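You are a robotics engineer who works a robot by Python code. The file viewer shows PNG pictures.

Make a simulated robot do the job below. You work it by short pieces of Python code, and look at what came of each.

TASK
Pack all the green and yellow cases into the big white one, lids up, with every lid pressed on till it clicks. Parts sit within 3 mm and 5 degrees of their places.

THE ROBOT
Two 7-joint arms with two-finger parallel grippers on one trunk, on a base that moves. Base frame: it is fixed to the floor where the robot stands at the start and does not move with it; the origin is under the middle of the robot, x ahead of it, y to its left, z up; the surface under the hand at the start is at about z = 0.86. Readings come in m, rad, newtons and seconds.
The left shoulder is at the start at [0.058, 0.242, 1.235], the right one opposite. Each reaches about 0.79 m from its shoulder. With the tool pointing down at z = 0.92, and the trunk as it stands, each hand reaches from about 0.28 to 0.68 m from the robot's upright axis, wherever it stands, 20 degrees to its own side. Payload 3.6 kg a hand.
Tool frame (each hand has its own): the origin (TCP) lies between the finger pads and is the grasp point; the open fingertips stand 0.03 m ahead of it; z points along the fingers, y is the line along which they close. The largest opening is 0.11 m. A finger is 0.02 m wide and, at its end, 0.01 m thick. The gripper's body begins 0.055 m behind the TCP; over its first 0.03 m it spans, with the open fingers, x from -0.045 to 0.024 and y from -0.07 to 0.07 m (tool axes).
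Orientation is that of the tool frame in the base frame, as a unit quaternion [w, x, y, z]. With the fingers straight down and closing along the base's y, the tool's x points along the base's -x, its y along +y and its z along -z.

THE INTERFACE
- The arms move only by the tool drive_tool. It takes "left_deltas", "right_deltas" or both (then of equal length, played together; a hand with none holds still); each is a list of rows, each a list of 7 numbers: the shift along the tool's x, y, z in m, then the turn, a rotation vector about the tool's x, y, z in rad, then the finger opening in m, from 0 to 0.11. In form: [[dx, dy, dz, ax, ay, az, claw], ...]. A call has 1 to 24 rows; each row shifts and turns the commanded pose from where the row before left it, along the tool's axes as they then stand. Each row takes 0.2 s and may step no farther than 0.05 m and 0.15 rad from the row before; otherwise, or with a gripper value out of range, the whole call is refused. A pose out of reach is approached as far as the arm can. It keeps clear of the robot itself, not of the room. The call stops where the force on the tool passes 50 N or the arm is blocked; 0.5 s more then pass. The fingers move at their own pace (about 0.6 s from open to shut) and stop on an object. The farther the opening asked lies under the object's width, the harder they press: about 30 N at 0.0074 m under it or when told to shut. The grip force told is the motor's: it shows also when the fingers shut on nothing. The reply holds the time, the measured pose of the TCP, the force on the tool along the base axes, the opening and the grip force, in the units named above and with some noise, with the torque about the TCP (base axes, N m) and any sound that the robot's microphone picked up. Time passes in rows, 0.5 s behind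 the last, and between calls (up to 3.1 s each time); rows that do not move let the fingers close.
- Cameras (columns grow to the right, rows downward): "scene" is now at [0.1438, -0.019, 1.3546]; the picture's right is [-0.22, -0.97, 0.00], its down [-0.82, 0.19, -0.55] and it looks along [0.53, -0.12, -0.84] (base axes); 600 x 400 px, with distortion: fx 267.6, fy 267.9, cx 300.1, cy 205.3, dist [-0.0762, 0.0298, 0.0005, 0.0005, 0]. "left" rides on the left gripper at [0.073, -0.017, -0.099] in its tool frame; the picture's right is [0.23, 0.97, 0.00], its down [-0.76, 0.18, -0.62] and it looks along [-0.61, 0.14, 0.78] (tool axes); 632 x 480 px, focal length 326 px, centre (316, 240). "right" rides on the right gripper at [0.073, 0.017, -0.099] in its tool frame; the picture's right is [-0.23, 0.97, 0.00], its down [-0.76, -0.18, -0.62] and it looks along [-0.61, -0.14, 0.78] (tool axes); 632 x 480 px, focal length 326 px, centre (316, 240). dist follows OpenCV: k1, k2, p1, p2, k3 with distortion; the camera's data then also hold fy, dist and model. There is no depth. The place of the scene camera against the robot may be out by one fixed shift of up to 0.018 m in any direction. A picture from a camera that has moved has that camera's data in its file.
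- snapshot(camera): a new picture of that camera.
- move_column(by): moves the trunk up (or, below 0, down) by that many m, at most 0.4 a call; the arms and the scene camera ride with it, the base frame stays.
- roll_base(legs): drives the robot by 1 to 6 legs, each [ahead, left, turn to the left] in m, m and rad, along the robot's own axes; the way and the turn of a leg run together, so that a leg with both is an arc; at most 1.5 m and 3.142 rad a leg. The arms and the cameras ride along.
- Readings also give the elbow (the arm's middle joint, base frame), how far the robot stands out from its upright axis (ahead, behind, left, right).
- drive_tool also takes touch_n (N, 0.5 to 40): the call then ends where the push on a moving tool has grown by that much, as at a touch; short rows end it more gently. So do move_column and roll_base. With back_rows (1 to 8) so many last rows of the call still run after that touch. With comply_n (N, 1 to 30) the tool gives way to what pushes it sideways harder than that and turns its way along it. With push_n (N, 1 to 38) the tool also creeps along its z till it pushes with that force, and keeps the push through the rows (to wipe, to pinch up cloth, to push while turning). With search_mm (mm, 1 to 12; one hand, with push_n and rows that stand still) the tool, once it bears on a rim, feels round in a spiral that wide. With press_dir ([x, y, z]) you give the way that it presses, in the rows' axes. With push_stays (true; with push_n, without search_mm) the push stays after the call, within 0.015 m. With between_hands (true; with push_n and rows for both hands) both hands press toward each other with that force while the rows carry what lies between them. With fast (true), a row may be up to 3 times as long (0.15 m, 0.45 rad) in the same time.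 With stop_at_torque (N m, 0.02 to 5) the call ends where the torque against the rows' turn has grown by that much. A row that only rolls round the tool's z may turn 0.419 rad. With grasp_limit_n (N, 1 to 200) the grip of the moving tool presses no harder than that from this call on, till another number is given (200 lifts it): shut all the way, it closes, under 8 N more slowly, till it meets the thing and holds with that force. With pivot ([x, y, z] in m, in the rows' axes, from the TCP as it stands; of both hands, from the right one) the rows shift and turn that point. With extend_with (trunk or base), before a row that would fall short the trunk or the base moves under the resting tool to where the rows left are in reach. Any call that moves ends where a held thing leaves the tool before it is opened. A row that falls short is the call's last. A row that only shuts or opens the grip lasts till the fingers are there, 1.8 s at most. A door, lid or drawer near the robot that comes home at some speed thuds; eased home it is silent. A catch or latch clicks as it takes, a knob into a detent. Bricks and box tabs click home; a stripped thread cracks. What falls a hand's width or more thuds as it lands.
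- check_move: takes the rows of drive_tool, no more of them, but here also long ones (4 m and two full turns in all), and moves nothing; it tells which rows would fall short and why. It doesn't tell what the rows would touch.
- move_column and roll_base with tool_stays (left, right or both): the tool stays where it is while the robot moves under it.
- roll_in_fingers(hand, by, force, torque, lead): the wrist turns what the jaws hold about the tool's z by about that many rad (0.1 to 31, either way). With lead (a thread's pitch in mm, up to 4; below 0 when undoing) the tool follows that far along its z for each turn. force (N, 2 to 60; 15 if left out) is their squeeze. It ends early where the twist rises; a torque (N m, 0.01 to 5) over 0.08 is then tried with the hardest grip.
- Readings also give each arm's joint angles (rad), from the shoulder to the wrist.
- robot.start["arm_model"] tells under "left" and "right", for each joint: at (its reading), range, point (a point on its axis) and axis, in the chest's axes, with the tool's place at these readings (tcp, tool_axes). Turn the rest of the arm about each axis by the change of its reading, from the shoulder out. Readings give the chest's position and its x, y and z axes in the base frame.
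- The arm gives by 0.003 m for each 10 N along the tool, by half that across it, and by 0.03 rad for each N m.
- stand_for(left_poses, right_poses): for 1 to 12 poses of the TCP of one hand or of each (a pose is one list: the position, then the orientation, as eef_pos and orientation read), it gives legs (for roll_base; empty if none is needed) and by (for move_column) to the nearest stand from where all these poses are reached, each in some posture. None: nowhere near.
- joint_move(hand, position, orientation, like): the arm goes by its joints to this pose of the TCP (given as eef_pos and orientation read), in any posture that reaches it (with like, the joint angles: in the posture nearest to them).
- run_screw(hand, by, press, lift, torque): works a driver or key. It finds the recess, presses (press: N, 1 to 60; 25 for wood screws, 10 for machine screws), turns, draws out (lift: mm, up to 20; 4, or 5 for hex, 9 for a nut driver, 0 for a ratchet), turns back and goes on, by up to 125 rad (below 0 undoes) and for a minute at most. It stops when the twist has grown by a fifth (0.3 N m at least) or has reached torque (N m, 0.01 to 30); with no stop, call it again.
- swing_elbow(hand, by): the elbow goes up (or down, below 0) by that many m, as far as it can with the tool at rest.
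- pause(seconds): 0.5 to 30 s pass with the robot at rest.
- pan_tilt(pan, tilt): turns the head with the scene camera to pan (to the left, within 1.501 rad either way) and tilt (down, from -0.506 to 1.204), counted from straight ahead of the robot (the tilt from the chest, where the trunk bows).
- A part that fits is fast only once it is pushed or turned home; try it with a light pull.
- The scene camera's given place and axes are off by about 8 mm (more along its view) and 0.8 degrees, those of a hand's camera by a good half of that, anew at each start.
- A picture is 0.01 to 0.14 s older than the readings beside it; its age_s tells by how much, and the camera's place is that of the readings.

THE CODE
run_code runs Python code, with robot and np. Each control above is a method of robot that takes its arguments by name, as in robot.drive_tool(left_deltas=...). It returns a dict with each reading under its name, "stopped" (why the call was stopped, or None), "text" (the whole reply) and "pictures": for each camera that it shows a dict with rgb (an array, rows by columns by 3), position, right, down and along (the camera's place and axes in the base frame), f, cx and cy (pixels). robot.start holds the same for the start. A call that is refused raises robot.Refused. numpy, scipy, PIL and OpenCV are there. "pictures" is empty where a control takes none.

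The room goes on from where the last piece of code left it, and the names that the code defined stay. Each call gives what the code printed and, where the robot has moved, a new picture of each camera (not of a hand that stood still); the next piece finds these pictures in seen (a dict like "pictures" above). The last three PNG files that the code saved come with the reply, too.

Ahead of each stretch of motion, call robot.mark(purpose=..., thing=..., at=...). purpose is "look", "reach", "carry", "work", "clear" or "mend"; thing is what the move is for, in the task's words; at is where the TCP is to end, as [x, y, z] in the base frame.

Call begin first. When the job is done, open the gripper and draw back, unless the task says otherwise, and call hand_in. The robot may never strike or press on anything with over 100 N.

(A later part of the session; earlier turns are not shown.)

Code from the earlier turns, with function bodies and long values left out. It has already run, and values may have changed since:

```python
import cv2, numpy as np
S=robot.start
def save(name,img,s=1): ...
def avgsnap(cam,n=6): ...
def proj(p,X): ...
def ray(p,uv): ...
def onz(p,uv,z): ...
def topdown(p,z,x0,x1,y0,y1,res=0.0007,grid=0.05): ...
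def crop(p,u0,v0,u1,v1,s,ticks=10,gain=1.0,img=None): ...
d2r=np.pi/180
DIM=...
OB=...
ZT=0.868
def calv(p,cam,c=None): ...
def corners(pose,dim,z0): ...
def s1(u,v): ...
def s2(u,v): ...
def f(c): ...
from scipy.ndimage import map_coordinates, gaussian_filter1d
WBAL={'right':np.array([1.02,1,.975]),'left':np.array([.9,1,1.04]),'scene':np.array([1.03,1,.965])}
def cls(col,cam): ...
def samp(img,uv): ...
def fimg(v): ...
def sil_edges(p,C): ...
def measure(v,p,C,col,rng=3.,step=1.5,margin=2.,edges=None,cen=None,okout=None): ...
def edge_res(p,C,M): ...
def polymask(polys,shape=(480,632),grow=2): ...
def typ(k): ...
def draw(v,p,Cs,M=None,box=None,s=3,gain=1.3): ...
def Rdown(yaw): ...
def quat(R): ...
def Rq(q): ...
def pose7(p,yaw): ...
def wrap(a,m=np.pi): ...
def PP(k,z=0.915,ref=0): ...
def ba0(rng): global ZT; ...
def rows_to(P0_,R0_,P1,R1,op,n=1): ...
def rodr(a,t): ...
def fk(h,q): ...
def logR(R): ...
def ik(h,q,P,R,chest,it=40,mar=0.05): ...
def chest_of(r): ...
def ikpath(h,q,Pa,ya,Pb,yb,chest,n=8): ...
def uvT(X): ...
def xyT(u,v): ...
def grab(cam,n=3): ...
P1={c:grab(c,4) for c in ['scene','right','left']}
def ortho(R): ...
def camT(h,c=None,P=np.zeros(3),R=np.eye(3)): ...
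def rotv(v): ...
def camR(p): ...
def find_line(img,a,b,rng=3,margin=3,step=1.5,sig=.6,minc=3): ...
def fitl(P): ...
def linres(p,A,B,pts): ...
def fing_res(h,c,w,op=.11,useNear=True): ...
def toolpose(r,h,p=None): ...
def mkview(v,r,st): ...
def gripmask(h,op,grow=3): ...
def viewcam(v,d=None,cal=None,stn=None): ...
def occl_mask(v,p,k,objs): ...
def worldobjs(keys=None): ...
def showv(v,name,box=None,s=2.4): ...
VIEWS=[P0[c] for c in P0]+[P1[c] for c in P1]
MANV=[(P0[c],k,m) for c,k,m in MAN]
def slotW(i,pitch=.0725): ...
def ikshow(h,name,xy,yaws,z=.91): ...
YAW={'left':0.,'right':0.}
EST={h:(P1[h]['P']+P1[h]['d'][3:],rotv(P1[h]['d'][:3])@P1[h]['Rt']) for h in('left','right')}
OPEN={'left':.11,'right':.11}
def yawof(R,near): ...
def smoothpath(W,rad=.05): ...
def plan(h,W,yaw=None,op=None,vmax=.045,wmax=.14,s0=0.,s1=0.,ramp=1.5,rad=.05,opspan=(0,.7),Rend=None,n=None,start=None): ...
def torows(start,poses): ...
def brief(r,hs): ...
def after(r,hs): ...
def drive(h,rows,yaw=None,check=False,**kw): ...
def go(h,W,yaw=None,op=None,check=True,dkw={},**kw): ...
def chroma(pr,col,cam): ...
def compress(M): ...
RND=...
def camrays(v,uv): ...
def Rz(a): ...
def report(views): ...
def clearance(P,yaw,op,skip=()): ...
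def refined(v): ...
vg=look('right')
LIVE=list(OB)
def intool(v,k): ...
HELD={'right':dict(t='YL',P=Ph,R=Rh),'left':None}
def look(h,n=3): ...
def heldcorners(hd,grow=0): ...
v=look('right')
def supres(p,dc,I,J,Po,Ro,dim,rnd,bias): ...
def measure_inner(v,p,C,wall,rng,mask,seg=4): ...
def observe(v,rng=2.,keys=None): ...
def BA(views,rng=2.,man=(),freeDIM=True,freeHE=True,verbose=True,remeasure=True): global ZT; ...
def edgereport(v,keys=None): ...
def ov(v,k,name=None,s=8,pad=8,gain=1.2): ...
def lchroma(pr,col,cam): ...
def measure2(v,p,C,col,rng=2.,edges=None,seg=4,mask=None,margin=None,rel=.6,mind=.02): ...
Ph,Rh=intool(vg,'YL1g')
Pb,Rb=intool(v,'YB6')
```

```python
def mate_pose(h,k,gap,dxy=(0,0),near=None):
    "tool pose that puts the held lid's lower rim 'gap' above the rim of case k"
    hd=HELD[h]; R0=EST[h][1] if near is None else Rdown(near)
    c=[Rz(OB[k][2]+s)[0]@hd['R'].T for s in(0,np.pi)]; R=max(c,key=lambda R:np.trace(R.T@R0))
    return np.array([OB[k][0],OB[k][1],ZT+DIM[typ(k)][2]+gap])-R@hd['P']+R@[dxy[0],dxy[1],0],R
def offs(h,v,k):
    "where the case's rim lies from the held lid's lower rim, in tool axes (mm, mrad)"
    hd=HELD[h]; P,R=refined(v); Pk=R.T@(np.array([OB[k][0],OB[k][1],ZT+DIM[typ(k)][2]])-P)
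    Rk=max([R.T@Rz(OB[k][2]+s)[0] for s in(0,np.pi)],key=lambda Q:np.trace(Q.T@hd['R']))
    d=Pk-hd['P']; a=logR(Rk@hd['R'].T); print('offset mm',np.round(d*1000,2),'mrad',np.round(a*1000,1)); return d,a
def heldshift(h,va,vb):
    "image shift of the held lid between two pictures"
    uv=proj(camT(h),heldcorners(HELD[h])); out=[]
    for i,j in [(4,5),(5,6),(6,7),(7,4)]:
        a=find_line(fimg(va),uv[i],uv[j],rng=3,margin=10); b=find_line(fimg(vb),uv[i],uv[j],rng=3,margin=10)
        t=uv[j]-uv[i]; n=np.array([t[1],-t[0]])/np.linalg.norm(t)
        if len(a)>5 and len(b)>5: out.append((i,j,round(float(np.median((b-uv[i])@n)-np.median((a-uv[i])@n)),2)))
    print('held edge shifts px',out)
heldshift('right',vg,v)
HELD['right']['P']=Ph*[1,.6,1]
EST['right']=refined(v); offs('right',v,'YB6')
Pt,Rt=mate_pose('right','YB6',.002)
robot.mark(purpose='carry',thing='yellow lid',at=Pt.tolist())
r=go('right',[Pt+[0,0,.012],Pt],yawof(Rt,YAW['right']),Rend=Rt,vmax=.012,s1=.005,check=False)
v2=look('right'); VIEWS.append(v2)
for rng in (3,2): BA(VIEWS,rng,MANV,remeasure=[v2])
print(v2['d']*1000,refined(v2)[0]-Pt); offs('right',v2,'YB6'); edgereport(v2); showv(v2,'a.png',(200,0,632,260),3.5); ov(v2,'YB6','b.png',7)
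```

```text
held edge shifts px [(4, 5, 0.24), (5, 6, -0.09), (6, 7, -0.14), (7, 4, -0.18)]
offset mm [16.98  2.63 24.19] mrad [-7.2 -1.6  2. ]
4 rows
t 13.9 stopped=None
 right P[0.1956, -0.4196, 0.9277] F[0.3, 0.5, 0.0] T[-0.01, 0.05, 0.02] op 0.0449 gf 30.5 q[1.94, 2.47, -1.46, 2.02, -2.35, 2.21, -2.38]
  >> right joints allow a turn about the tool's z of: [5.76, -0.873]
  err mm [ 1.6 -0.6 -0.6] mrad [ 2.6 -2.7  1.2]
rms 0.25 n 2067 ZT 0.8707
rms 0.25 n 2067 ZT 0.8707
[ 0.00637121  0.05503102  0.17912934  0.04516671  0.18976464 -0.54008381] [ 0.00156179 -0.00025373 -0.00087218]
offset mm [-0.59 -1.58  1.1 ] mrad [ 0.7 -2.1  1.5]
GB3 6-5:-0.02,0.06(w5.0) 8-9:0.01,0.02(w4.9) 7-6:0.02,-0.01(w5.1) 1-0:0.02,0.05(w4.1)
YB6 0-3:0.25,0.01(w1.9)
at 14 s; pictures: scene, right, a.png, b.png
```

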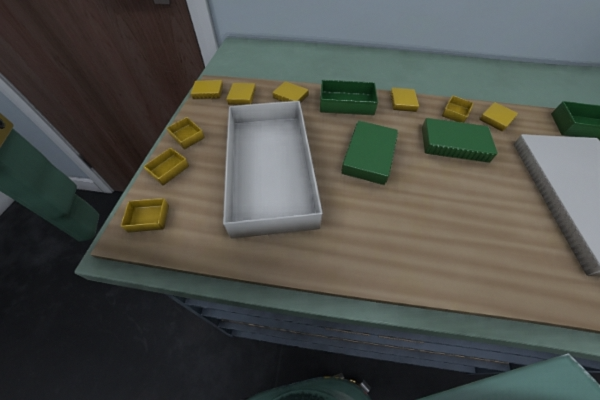

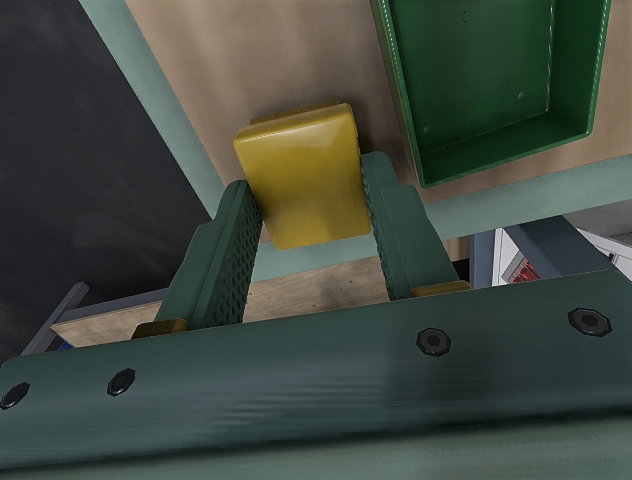

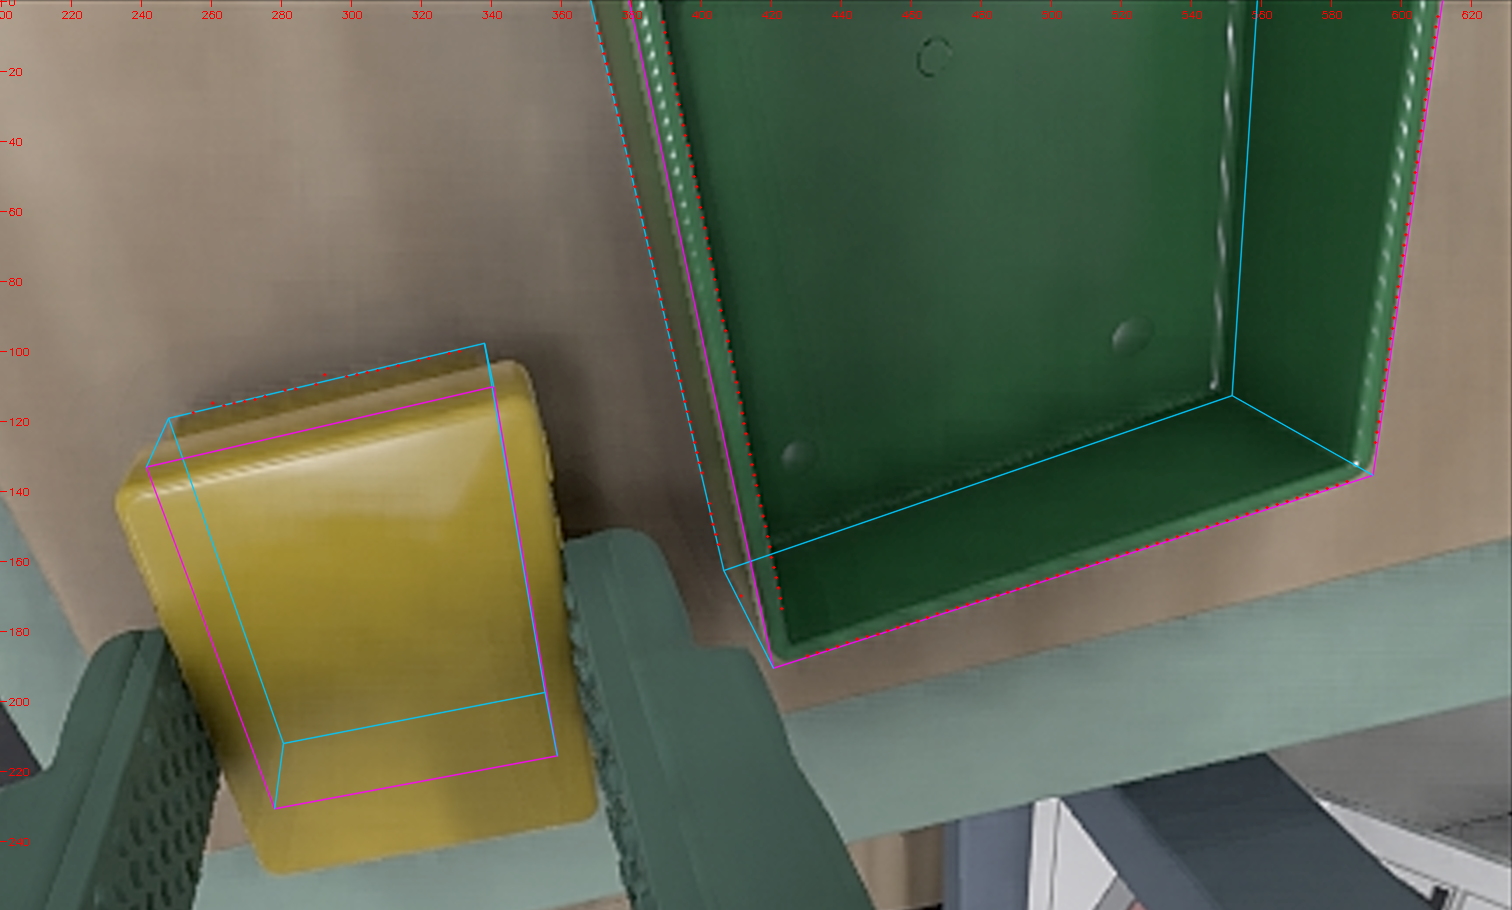

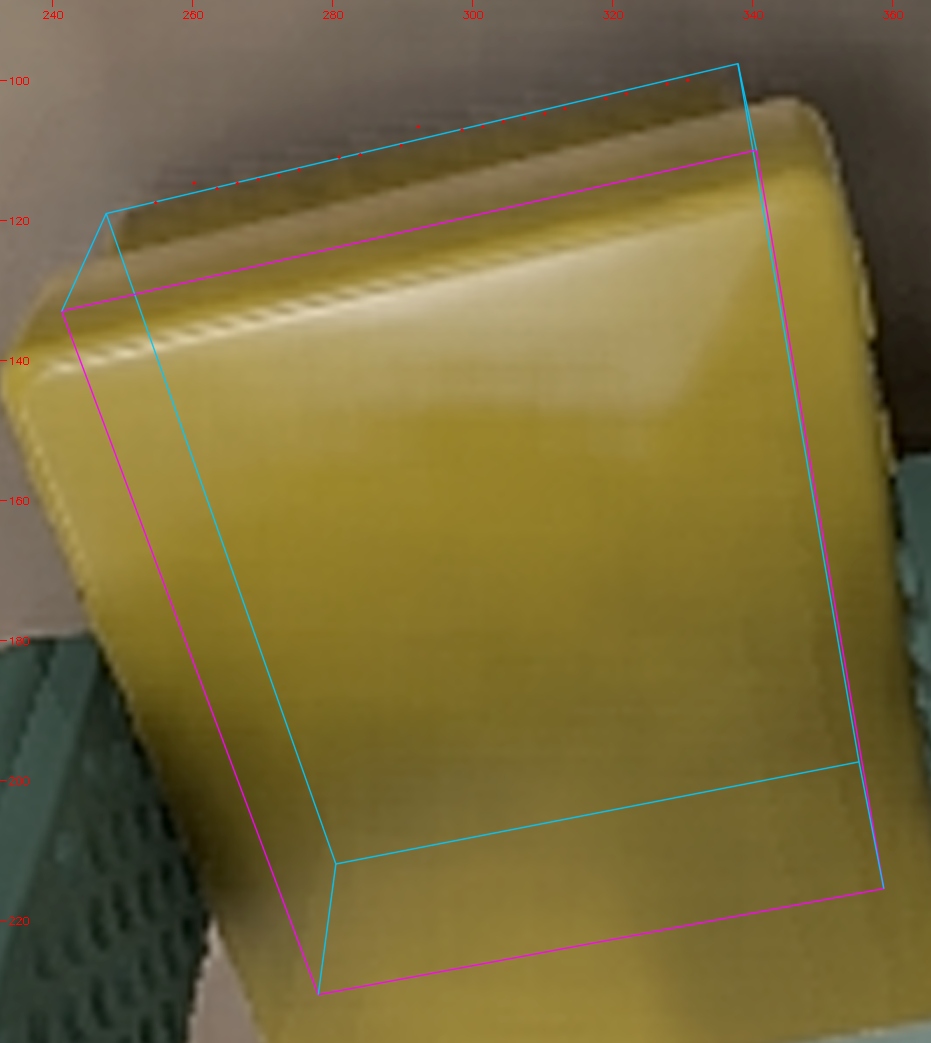

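```python
d,a=offs('right',v2,'YB6')
robot.mark(purpose='work',thing='yellow lid',at=(Pt-[0,0,.013]).tolist())
rows=[[d[0],d[1],0,0,0,0,0],[0,0,.0007,0,0,0,0],[0,0,.0017,0,0,0,0],[0,0,.0017,0,0,0,0]]
r=drive('right',rows)
v3=look('right'); VIEWS.append(v3)
for rng in (3,2): BA(VIEWS,rng,MANV,remeasure=[v3])
print(v3['d']*1000); offs('right',v3,'YB6'); edgereport(v3); heldshift('right',v2,v3); ov(v3,'YB6','b.png',7)
```

```text
offset mm [-0.59 -1.58  1.1 ] mrad [ 0.7 -2.1  1.5]
t 15.3 stopped=None
 right P[0.1931, -0.4199, 0.924] F[-0.4, -0.2, 0.6] T[-0.01, -0.01, 0.0] op 0.0449 gf 30.0 q[1.95, 2.48, -1.46, 2.02, -2.37, 2.22, -2.39]
  >> right joints allow a turn about the tool's z of: [5.76, -0.873]
rms 0.26 n 2085 ZT 0.8706
rms 0.25 n 2081 ZT 0.8706
[ 0.03338817 -0.13852297  0.21323793  0.19507168  0.67358974 -0.21311481]
offset mm [-0.25  0.26 -1.8 ] mrad [ 1.8 -2.5  1.9]
GB3 6-5:-0.02,0.05(w5.0) 8-9:0.03,-0.00(w4.8) 7-6:0.01,-0.02(w5.3) 1-0:-0.00,0.02(w4.4)
held edge shifts px [(4, 5, -0.06), (5, 6, -0.02), (6, 7, -0.02), (7, 4, 0.03)]
at 15 s; pictures: scene, b.png
```

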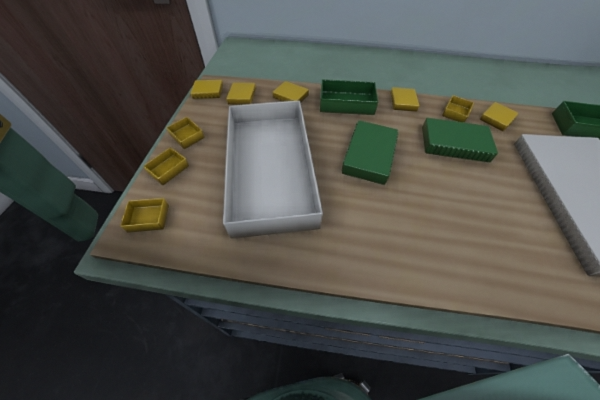

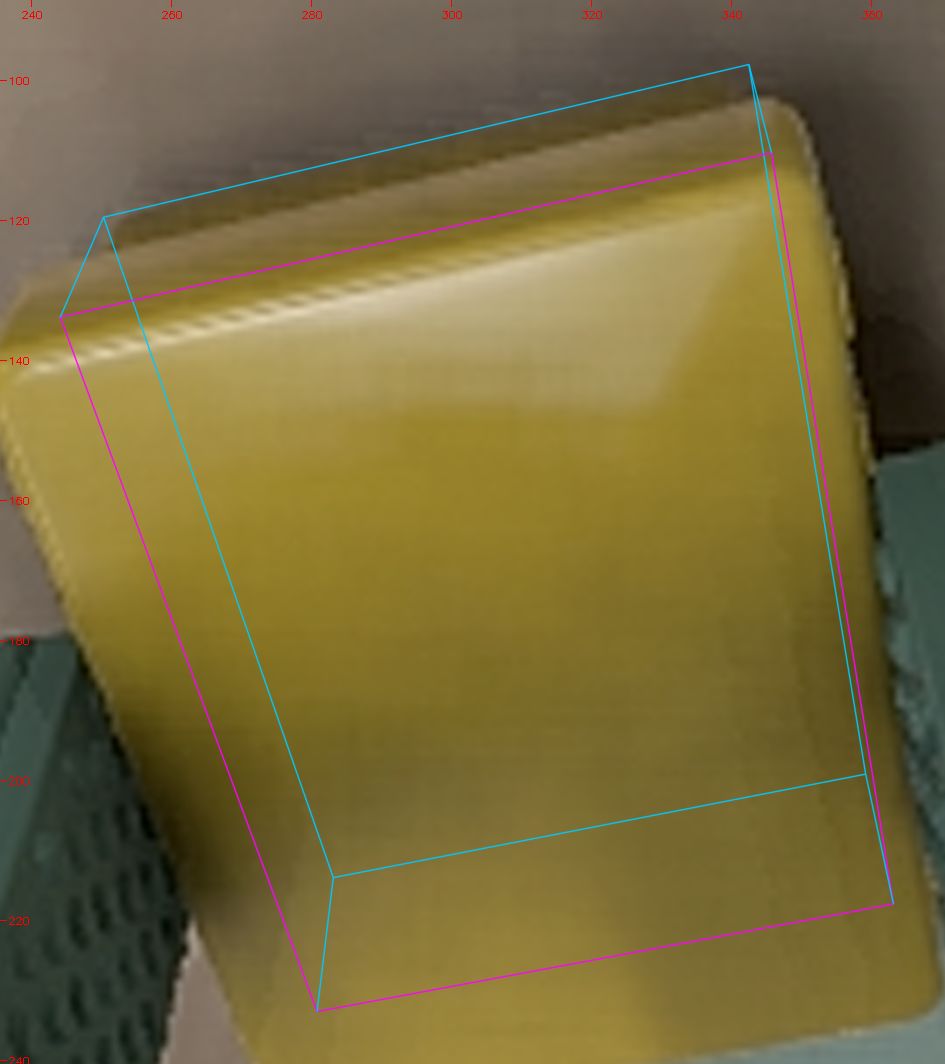

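```python
r=drive('right',[[0,0,0,0,0,0,0]]*5,push_n=20)
print(r['text'])
v4=look('right'); VIEWS.append(v4)
for rng in (4,2): BA(VIEWS,rng,MANV,remeasure=[v4])
print(v4['d']*1000); offs('right',v4,'YB6'); heldshift('right',v3,v4); ov(v4,'YB6','b.png',7,pad=20)
```

```text
t 16.5 stopped=None
 right P[0.1941, -0.4189, 0.9145] F[-1.3, -2.3, 20.6] T[0.16, 0.16, 0.07] op 0.0449 gf 30.0 q[1.96, 2.48, -1.5, 2.02, -2.37, 2.19, -2.37]
  >> left_mean force: [-0.12, 0.14, 0.0]
  >> right_mean force: [-0.08, -1.17, 11.04]
  >> right joints allow a turn about the tool's z of: [5.585, -0.873]
  >> heard: snap
t: 16.5
left_eef_pos: [0.3819, 0.3419, 1.0603]
left_orientation: [-0.001, -0.002, 1.0, -0.002]
left_contact_force: [0.7, -0.9, -0.5]
left_mean force: [-0.12, 0.14, 0.0]
left_wrist_torque: [-0.02, -0.02, -0.04]
left_opening: 0.11
left_finger_force: 0.0
left_joint angles: [2.227, 0.742, -1.257, 2.368, -1.688, 2.157, -2.157]
left_elbow: [0.4051, 0.6215, 1.1837]
right_eef_pos: [0.1941, -0.4189, 0.9145]
right_orientation: [0.004, 0.844, 0.537, -0.001]
right_contact_force: [-1.3, -2.3, 20.6]
right_mean force: [-0.08, -1.17, 11.04]
right_wrist_torque: [0.16, 0.16, 0.07]
right_opening: 0.0449
right_finger_force: 30.0
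right_joint angles: [1.963, 2.477, -1.499, 2.021, -2.374, 2.187, -2.365]
right_elbow: [-0.0473, -0.2673, 1.0524]
right joints allow a turn about the tool's z of: [5.585, -0.873]
trunk travel left (down, up): [-0.2, 0.563]
robot x, y, heading: [0.0664, 0.1944, 0.003]
stands out: [0.409, 0.321, 0.503, 0.663]
chest position: [0.1582, 0.1907, 1.0861]
chest axes: [[0.9674, -0.0004, -0.2531], [0.0001, 1.0, -0.0013], [0.2531, 0.0012, 0.9674]]
head pan, tilt: [-0.223, 0.99]
heard: snap
rms 0.25 n 2093 ZT 0.8706
rms 0.25 n 2093 ZT 0.8706
[ 0.02519432  0.14006254  0.29766697 -0.10439974  0.1728326  -0.10029526]
offset mm [ -0.68   0.29 -11.35] mrad [ 1.5  3.  -2.8]
held edge shifts px [(4, 5, 0.05), (5, 6, -0.02), (6, 7, -0.02), (7, 4, -0.04)]
at 17 s; pictures: scene, right, b.png
```

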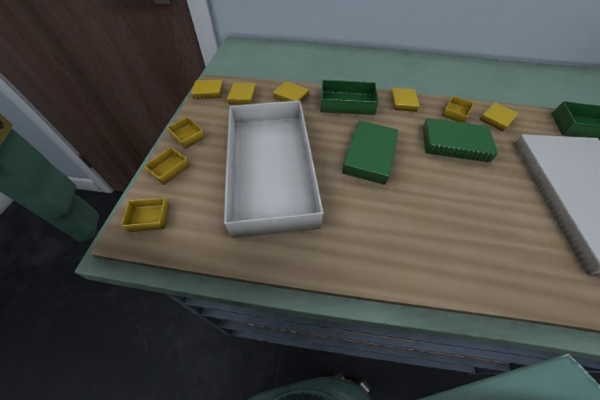

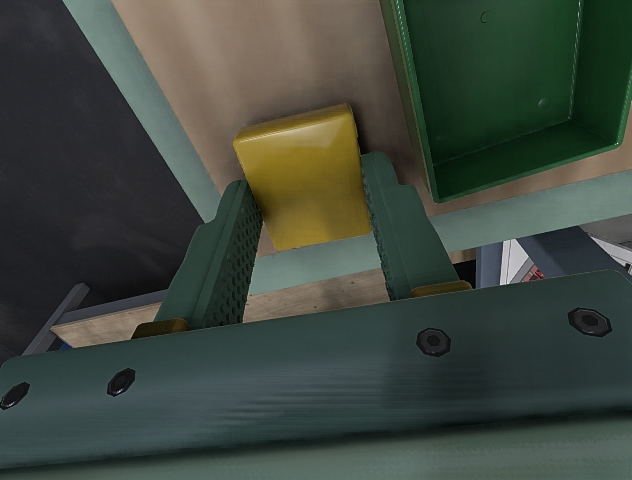

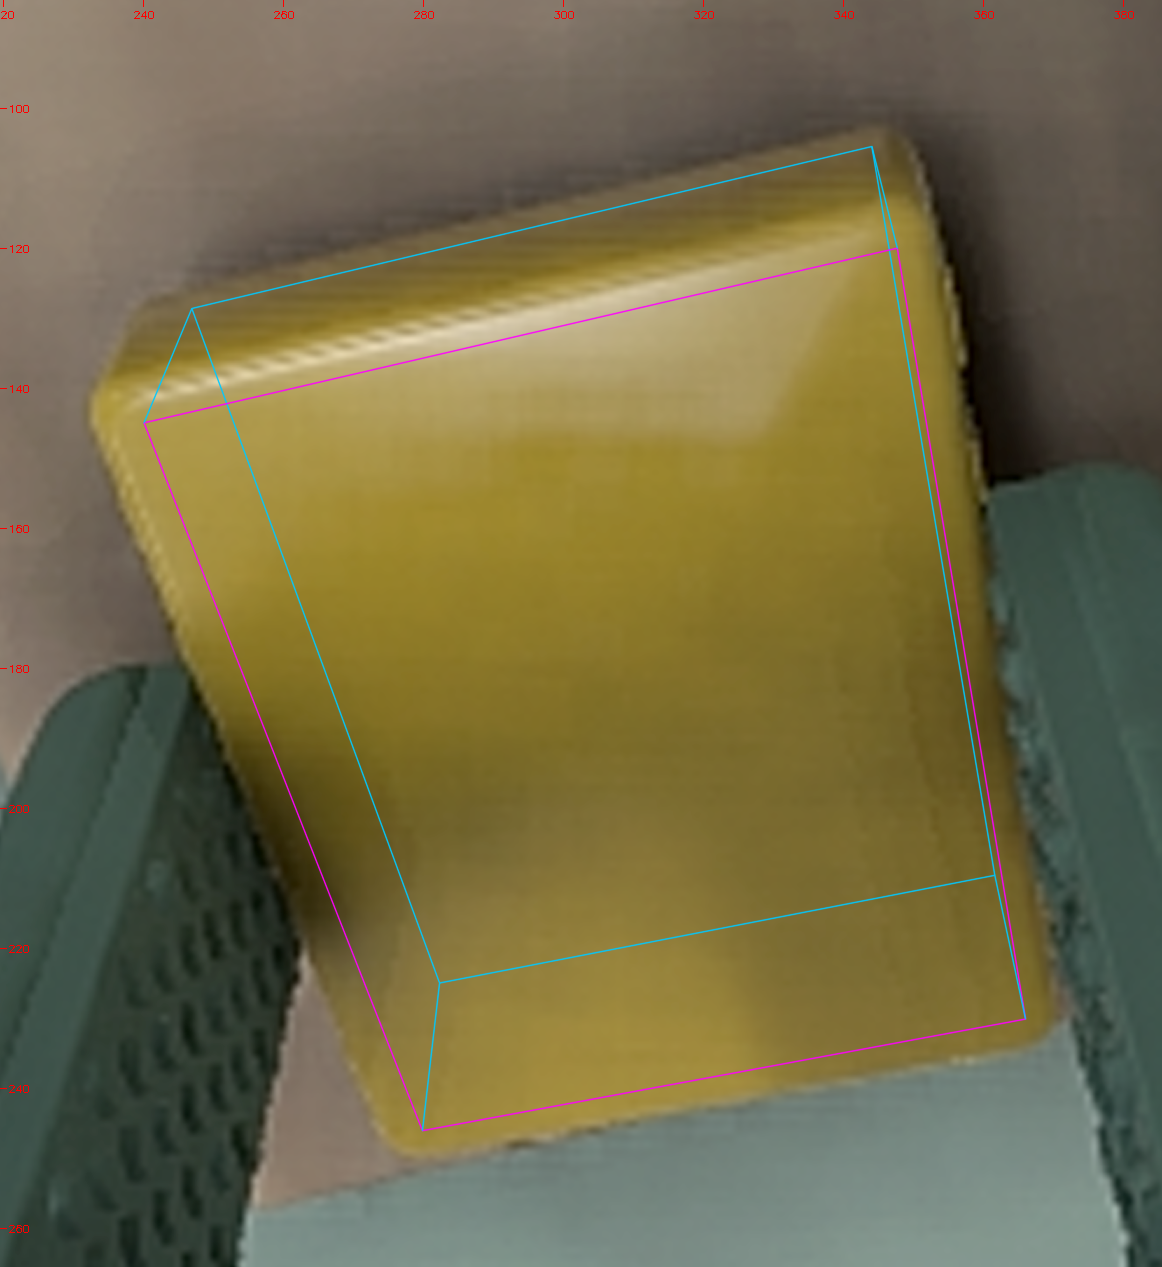

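```python
CMD={'right':refined(v4),'left':EST['left']}; ROWLOG=[]
def integrate(st,rows):
    P,R=st
    for w in rows: P=P+R@np.array(w[:3]); R=R@rotv(np.array(w[3:6],float))
    return P,R
def blend(h,g=.3,gp=None):
    P,R=CMD[h]; Pe,Re=EST[h]; CMD[h]=(P+(g if gp is None else gp)*(Pe-P),rotv(g*logR(Re@R.T))@R)
def drive(h,rows,yaw=None,check=False,**kw):
    rows=[[float(x) for x in w] for w in rows]
    if check:
        c=robot.check_move(**{h+'_deltas':rows})
        if 'every row' not in c['text']: print('CHECK',c['text']); raise RuntimeError('not in reach')
    r=robot.drive_tool(**{h+'_deltas':rows},**kw); OPEN[h]=rows[-1][6]
    if yaw is not None and not r['stopped']: YAW[h]=yaw
    after(r,[h]); brief(r,[h]); CMD[h]=integrate(CMD[h],rows); ROWLOG.append((h,rows,kw,CMD[h],r))
    print('  est-cmd mm',np.round((EST[h][0]-CMD[h][0])*1000,1),'mrad',np.round(logR(EST[h][1]@CMD[h][1].T)*1000,1))
    blend(h,1. if r['stopped'] else .3,1. if (r['stopped'] or 'push_n' in kw) else None)
    return r
def brief(r,hs):
    s='t %.1f stopped=%s'%(r['t'],r['stopped'])
    for h in hs: s+='\n %s P%s F%s T%s op %.4f gf %.1f q%s'%(h,r[h+'_eef_pos'],r[h+'_contact_force'],r[h+'_wrist_torque'],r[h+'_opening'],r[h+'_finger_force'],np.round(r[h+'_joint angles'],2).tolist())
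    for l in r['text'].split('\n'):
        if l.split(':')[0] not in S and 'joints allow' not in l and not(l.split('_')[0] in('left','right') and l.split('_')[0] not in hs): s+='\n  >> '+l
    print(s)
def travel_poses(h,W,yaw,op=None,tail=(.005,.003,.002),start=None,**kw):
    "rounded path that ends with a short slow vertical stretch"
    W=[np.array(w,float) for w in W]; end=W[-1].copy(); T=sum(tail); W[-1]=end+[0,0,T]
    kw.setdefault('ramp',1.2)
    poses,yaw=plan(h,W,yaw,op,start=start or CMD[h],**kw)
    for t in tail: P,R,o=poses[-1]; poses.append((P-[0,0,t],R,o))
    return poses,yaw
def travel(h,W,yaw,op=None,**kw):
    poses,yaw=travel_poses(h,W,yaw,op,**kw); rows=torows(CMD[h],poses); print(len(rows),'rows')
    return drive(h,rows,yaw,True)
def fitview(v,rngs=(5,2)):
    if not any(v is u for u in VIEWS): VIEWS.append(v)
    use=VIEWS[:9]+[u for u in VIEWS[9:] if u['cam']!='scene'][-9:]
    for g in rngs: BA(use,g,MANV,remeasure=[v],verbose=False)
    print('view d',np.round(v['d']*1000,1),'ZT %.4f'%ZT)
    if v['cam']!='scene':
        h=v['cam']; EST[h]=refined(v); print('  seen-cmd mm',np.round((EST[h][0]-CMD[h][0])*1000,1))
HY=.0182
LIVE.remove('YB6')
def slotG(k,s,off=.0240):
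    x,y,a=OB[k]; return np.array([x+s*off*np.cos(a),y+s*off*np.sin(a)])
def slot_pose(h,xy,a,tipz,near):
    hd=HELD[h]; yaw=near+wrap(a-near); R=Rdown(yaw); P=np.array([xy[0],xy[1],0])-R@hd['P']; P[2]=tipz+.03
    return P,yaw
h='right'; print(OB['GB3'])
rim=ZT+DIM['GB'][2]; below=HELD[h]['P'][2]-DIM['YL'][2]+HY-.03; print('case bottom below tips',below)
Pt,yaw=slot_pose(h,slotG('GB3',-1),OB['GB3'][2]+np.pi/2,rim+below+.004,-196*d2r); P=CMD[h][0]
robot.mark(purpose='carry',thing='yellow case',at=[Pt[0],Pt[1],rim+.031])
r=travel(h,[[P[0],P[1],.97],[Pt[0],Pt[1],.97],Pt],yaw,s0=.012,s1=.003,rad=.03)
v=look(h); fitview(v); edgereport(v); showv(v,'a.png')
```

```text
[0.27701186053624705, -0.4104501331651007, 1.2891910147114185]
case bottom below tips 0.014279901305336538
15 rows
t 19.9 stopped=None
 right P[0.2707, -0.4362, 0.9398] F[-1.3, 0.8, -0.8] T[0.03, 0.02, 0.01] op 0.0449 gf 30.1 q[1.93, 2.22, -1.44, 1.89, -2.37, 2.25, -0.86]
  est-cmd mm [ 0.2 -2.4 -5.9] mrad [ 4.  -0.6  2.6]
view d [-0.4 -0.  -0.4  0.1 -0.5 -0.4] ZT 0.8709
  seen-cmd mm [-0.  -1.9 -4.2]
WL 3-2:-0.45,-0.05(w1.1) 2-6:0.11,-0.14(w3.8) 6-5:-0.01,0.02(w5.3)
GB3 10-11:-1.54,-0.28(w1.9) 7-3:-1.03,-1.28(w2.7) 3-2:-0.06,0.04(w2.5) 4-7:-0.05,0.22(w2.6)
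at 20 s; pictures: scene, right, a.png
```

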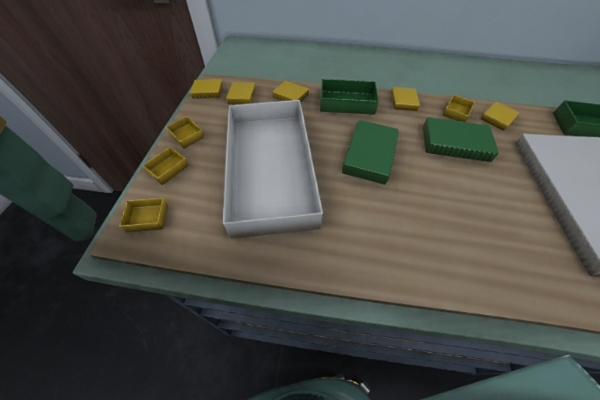

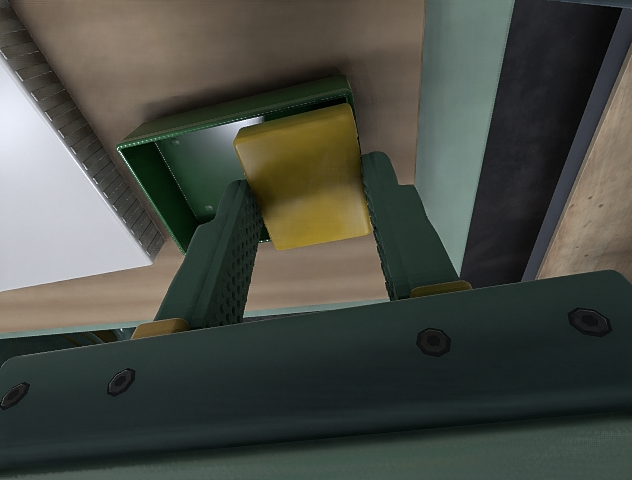

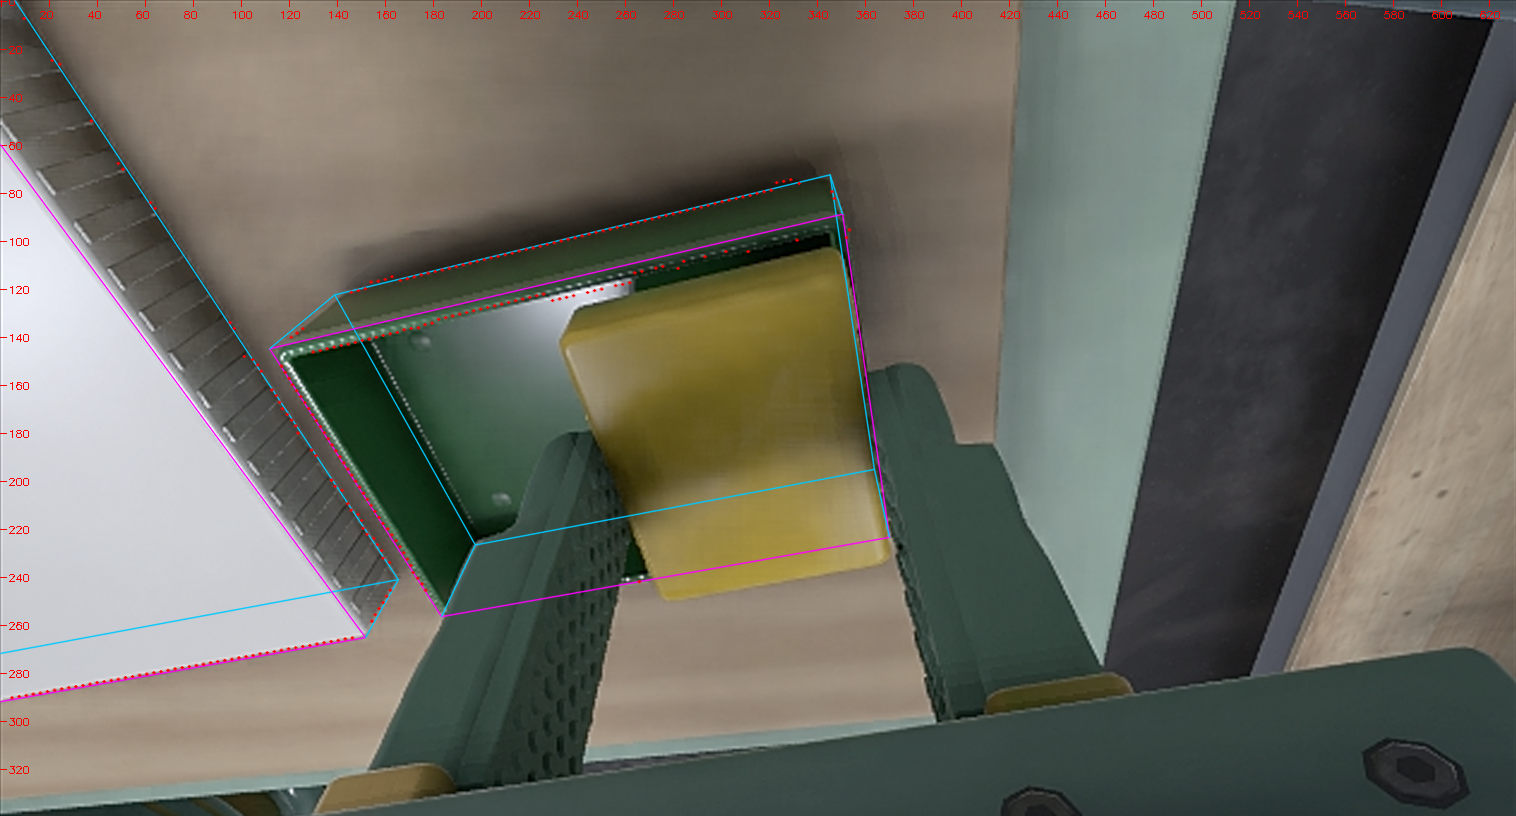

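```python
def inbox(h,v,k):
    "held thing's place in case k's axes"
    P,R=refined(v); hd=HELD[h]; X=P+R@hd['P']; Rk=Rz(OB[k][2])[0]; q=Rk.T@(X-[OB[k][0],OB[k][1],ZT]); Rl=R@hd['R']
    a=wrap(np.arctan2(Rl[1,0],Rl[0,0])-OB[k][2]-np.pi/2); print('in',k,np.round(q*1000,2),'yaw mrad',round(a*1000,1),'tilt',np.round(Rl[:2,2]*1000,1),'tip over rim',round((P[2]-.03-ZT-DIM[typ(k)][2])*1000,1)); return q,a
inbox(h,v,'GB3'); print(np.round(proj(viewcam(v),corners(OB['YB6'],DIM['YB'],ZT)))); print(DIM['GB'],RND['GB'])
save('a.png',crop(v,200,60,420,330,4,gain=1.4))
```

```text
in GB3 [-26.81  -0.91  29.86] yaw mrad 3.9 tilt [-4.1 -5.7] tip over rim 11.8
[[309. 282.]
 [382. 278.]
 [386. 232.]
 [303. 236.]
 [308. 300.]
 [386. 297.]
 [391. 249.]
 [303. 254.]]
[np.float64(0.10111588768462547), np.float64(0.0643657904864016), np.float64(0.027069975823079913)] [np.float64(0.0004543704923814991), np.float64(0.0009185078968168382), np.float64(0.001141013442840673), np.float64(-0.0), np.float64(0.002287849919121612)]
at 20 s; pictures: a.png
```

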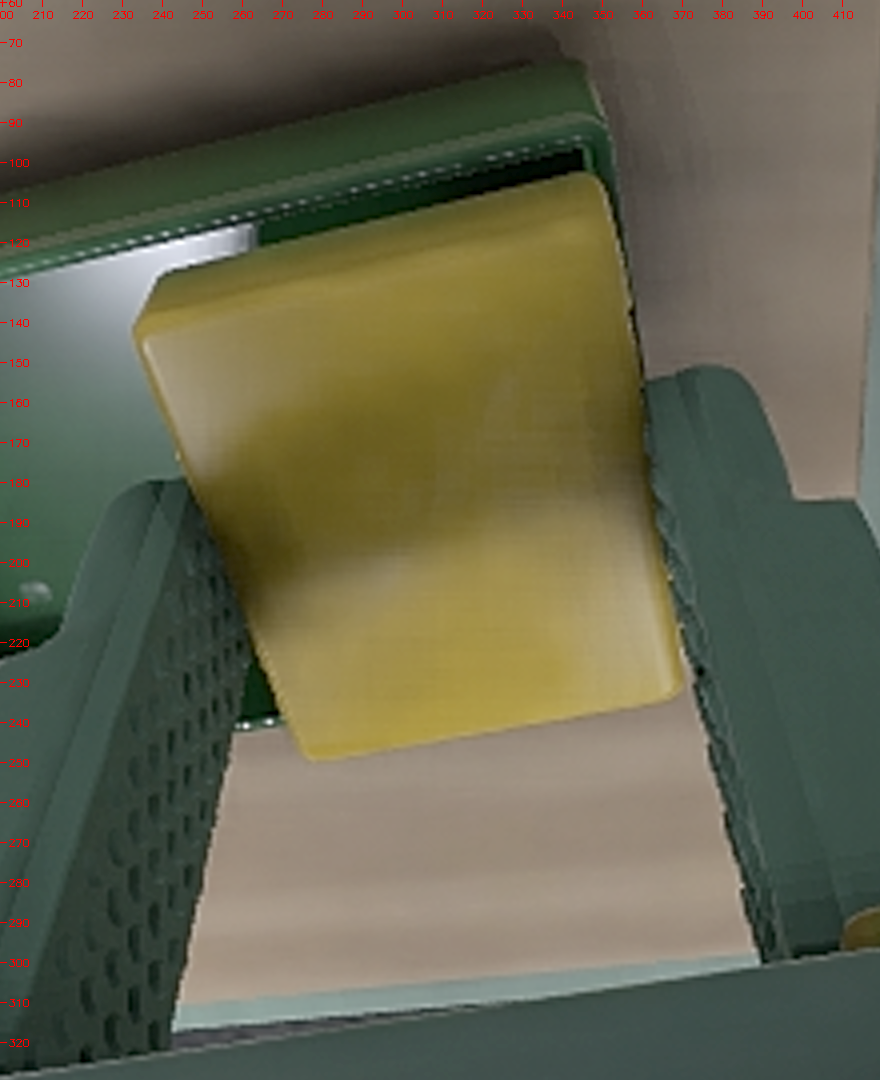

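```python
def lower_into(h,v,k,want,tipgap=.0008,steps=(.15,.3,.35,.2)):
    q,a=inbox(h,v,k); P,R=refined(v); Rk=Rz(OB[k][2])[0]
    dw=Rk@np.array([want[0]-q[0],want[1]-q[1],0]); dz=P[2]-.03-ZT-DIM[typ(k)][2]-tipgap
    dt=R.T@dw; dn=R.T@np.array([0,0,-dz]); o=OPEN[h]; rot=np.array([0,0,a]) if abs(a)>.006 else np.zeros(3)
    rows=[list(dt*.75+dn*.03)+list(rot)+[o]]+[list(dn*s*.97+(dt*.25 if i==0 else 0))+[0,0,0,o] for i,s in enumerate(steps)]
    return drive(h,rows)
blend(h,.3,1.)
robot.mark(purpose='carry',thing='yellow case',at=[Pt[0],Pt[1],ZT+DIM['GB'][2]+.031])
r=lower_into(h,v,'GB3',(-.024,0))
v2=look(h); fitview(v2,(3,2)); inbox(h,v2,'GB3'); showv(v2,'a.png')
```

```text
in GB3 [-26.81  -0.91  29.86] yaw mrad 3.9 tilt [-4.1 -5.7] tip over rim 11.8
t 21.2 stopped=None
 right P[0.2712, -0.4325, 0.9293] F[-0.2, 1.2, 6.0] T[-0.1, 0.04, -0.02] op 0.0449 gf 30.1 q[1.95, 2.23, -1.47, 1.91, -2.36, 2.22, -0.83]
  est-cmd mm [0.7 1.  0.5] mrad [-2.  -0.  -0.8]
view d [ 0.4  0.2  0.5 -0.1  0.1 -0.5] ZT 0.8708
  seen-cmd mm [0.5 0.7 0.9]
in GB3 [-23.    -0.53  20.03] yaw mrad 3.6 tilt [-3.7 -2. ] tip over rim 1.1
at 21 s; pictures: scene, right, a.png
```

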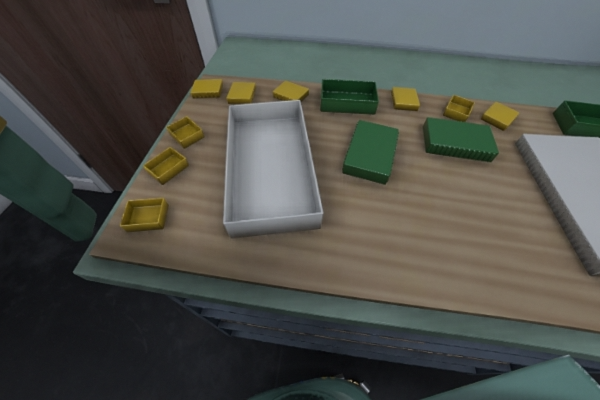

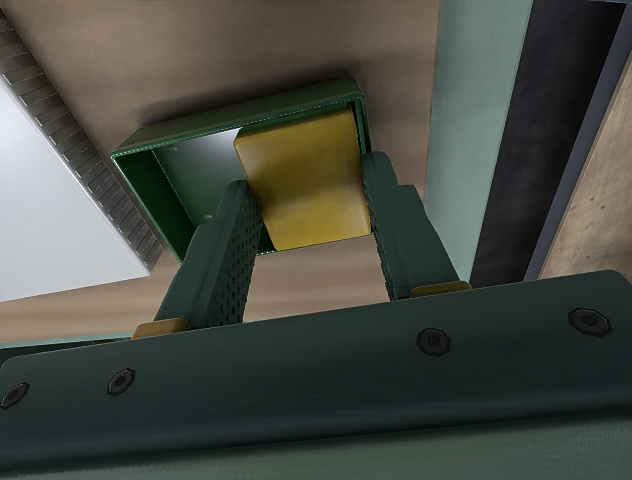

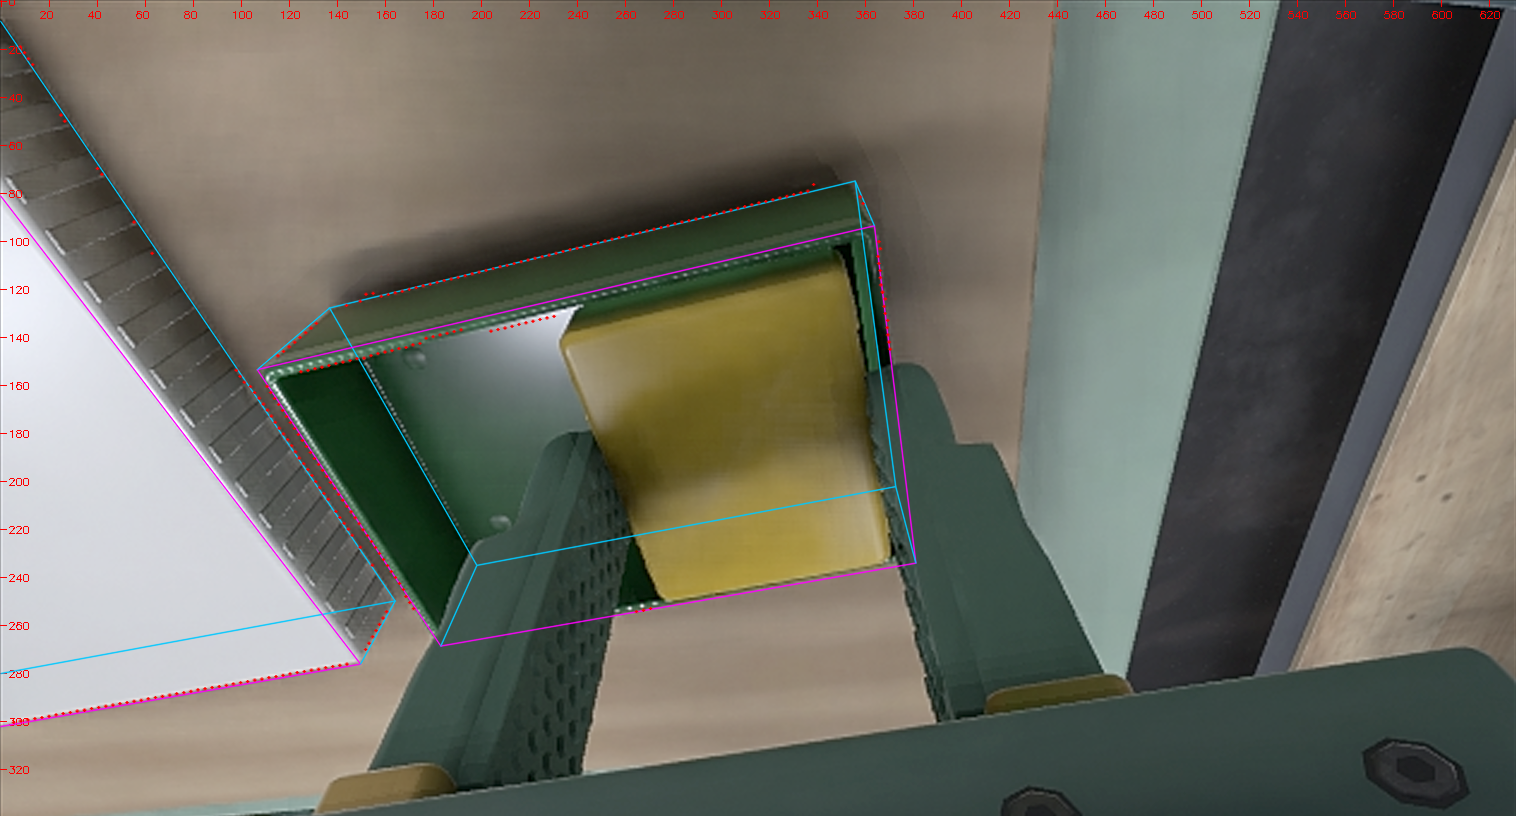

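```python
P,R=refined(v2); Rk=Rz(OB['GB3'][2])[0]; dt=R.T@(Rk@np.array([-.0011,.0003,0]))
robot.mark(purpose='clear',thing='yellow case',at=(P+[0,0,.04]).tolist())
rows=[[dt[0]*.3,dt[1]*.3,-.0018,0,0,0,0],[dt[0]*.7,dt[1]*.7,-.0003,0,0,0,0],[0,0,0,0,0,0,.052],[0,0,-.008,0,0,0,.054],[0,0,-.018,0,0,0,.056],[0,0,-.014,0,0,0,.058]]
r=drive(h,rows); HELD[h]=None
v=look(h); fitview(v,(4,2)); showv(v,'a.png'); save('b.png',crop(v,120,40,400,240,5,gain=1.4)); print(DIM['GB'],OB['GB3'])
```

```text
t 23.3 stopped=None
 right P[0.2706, -0.4327, 0.9709] F[-0.6, 0.0, 0.8] T[-0.04, -0.03, 0.01] op 0.0578 gf 0.0 q[1.86, 2.21, -1.32, 1.88, -2.36, 2.33, -0.9]
  est-cmd mm [ 0.5  1.5 -0.1] mrad [ 0.6 -0.3 -0.6]
view d [ 0.4 -0.2 -0.3  0.6  1.5 -0.1] ZT 0.8707
  seen-cmd mm [ 0.4  2.  -0.8]
[np.float64(0.10110231570573831), np.float64(0.06406522005303622), np.float64(0.02796616222886973)] [0.27678048231827634, -0.4103122647901266, 1.2893335460866158]
at 23 s; pictures: scene, right, a.png, b.png
```

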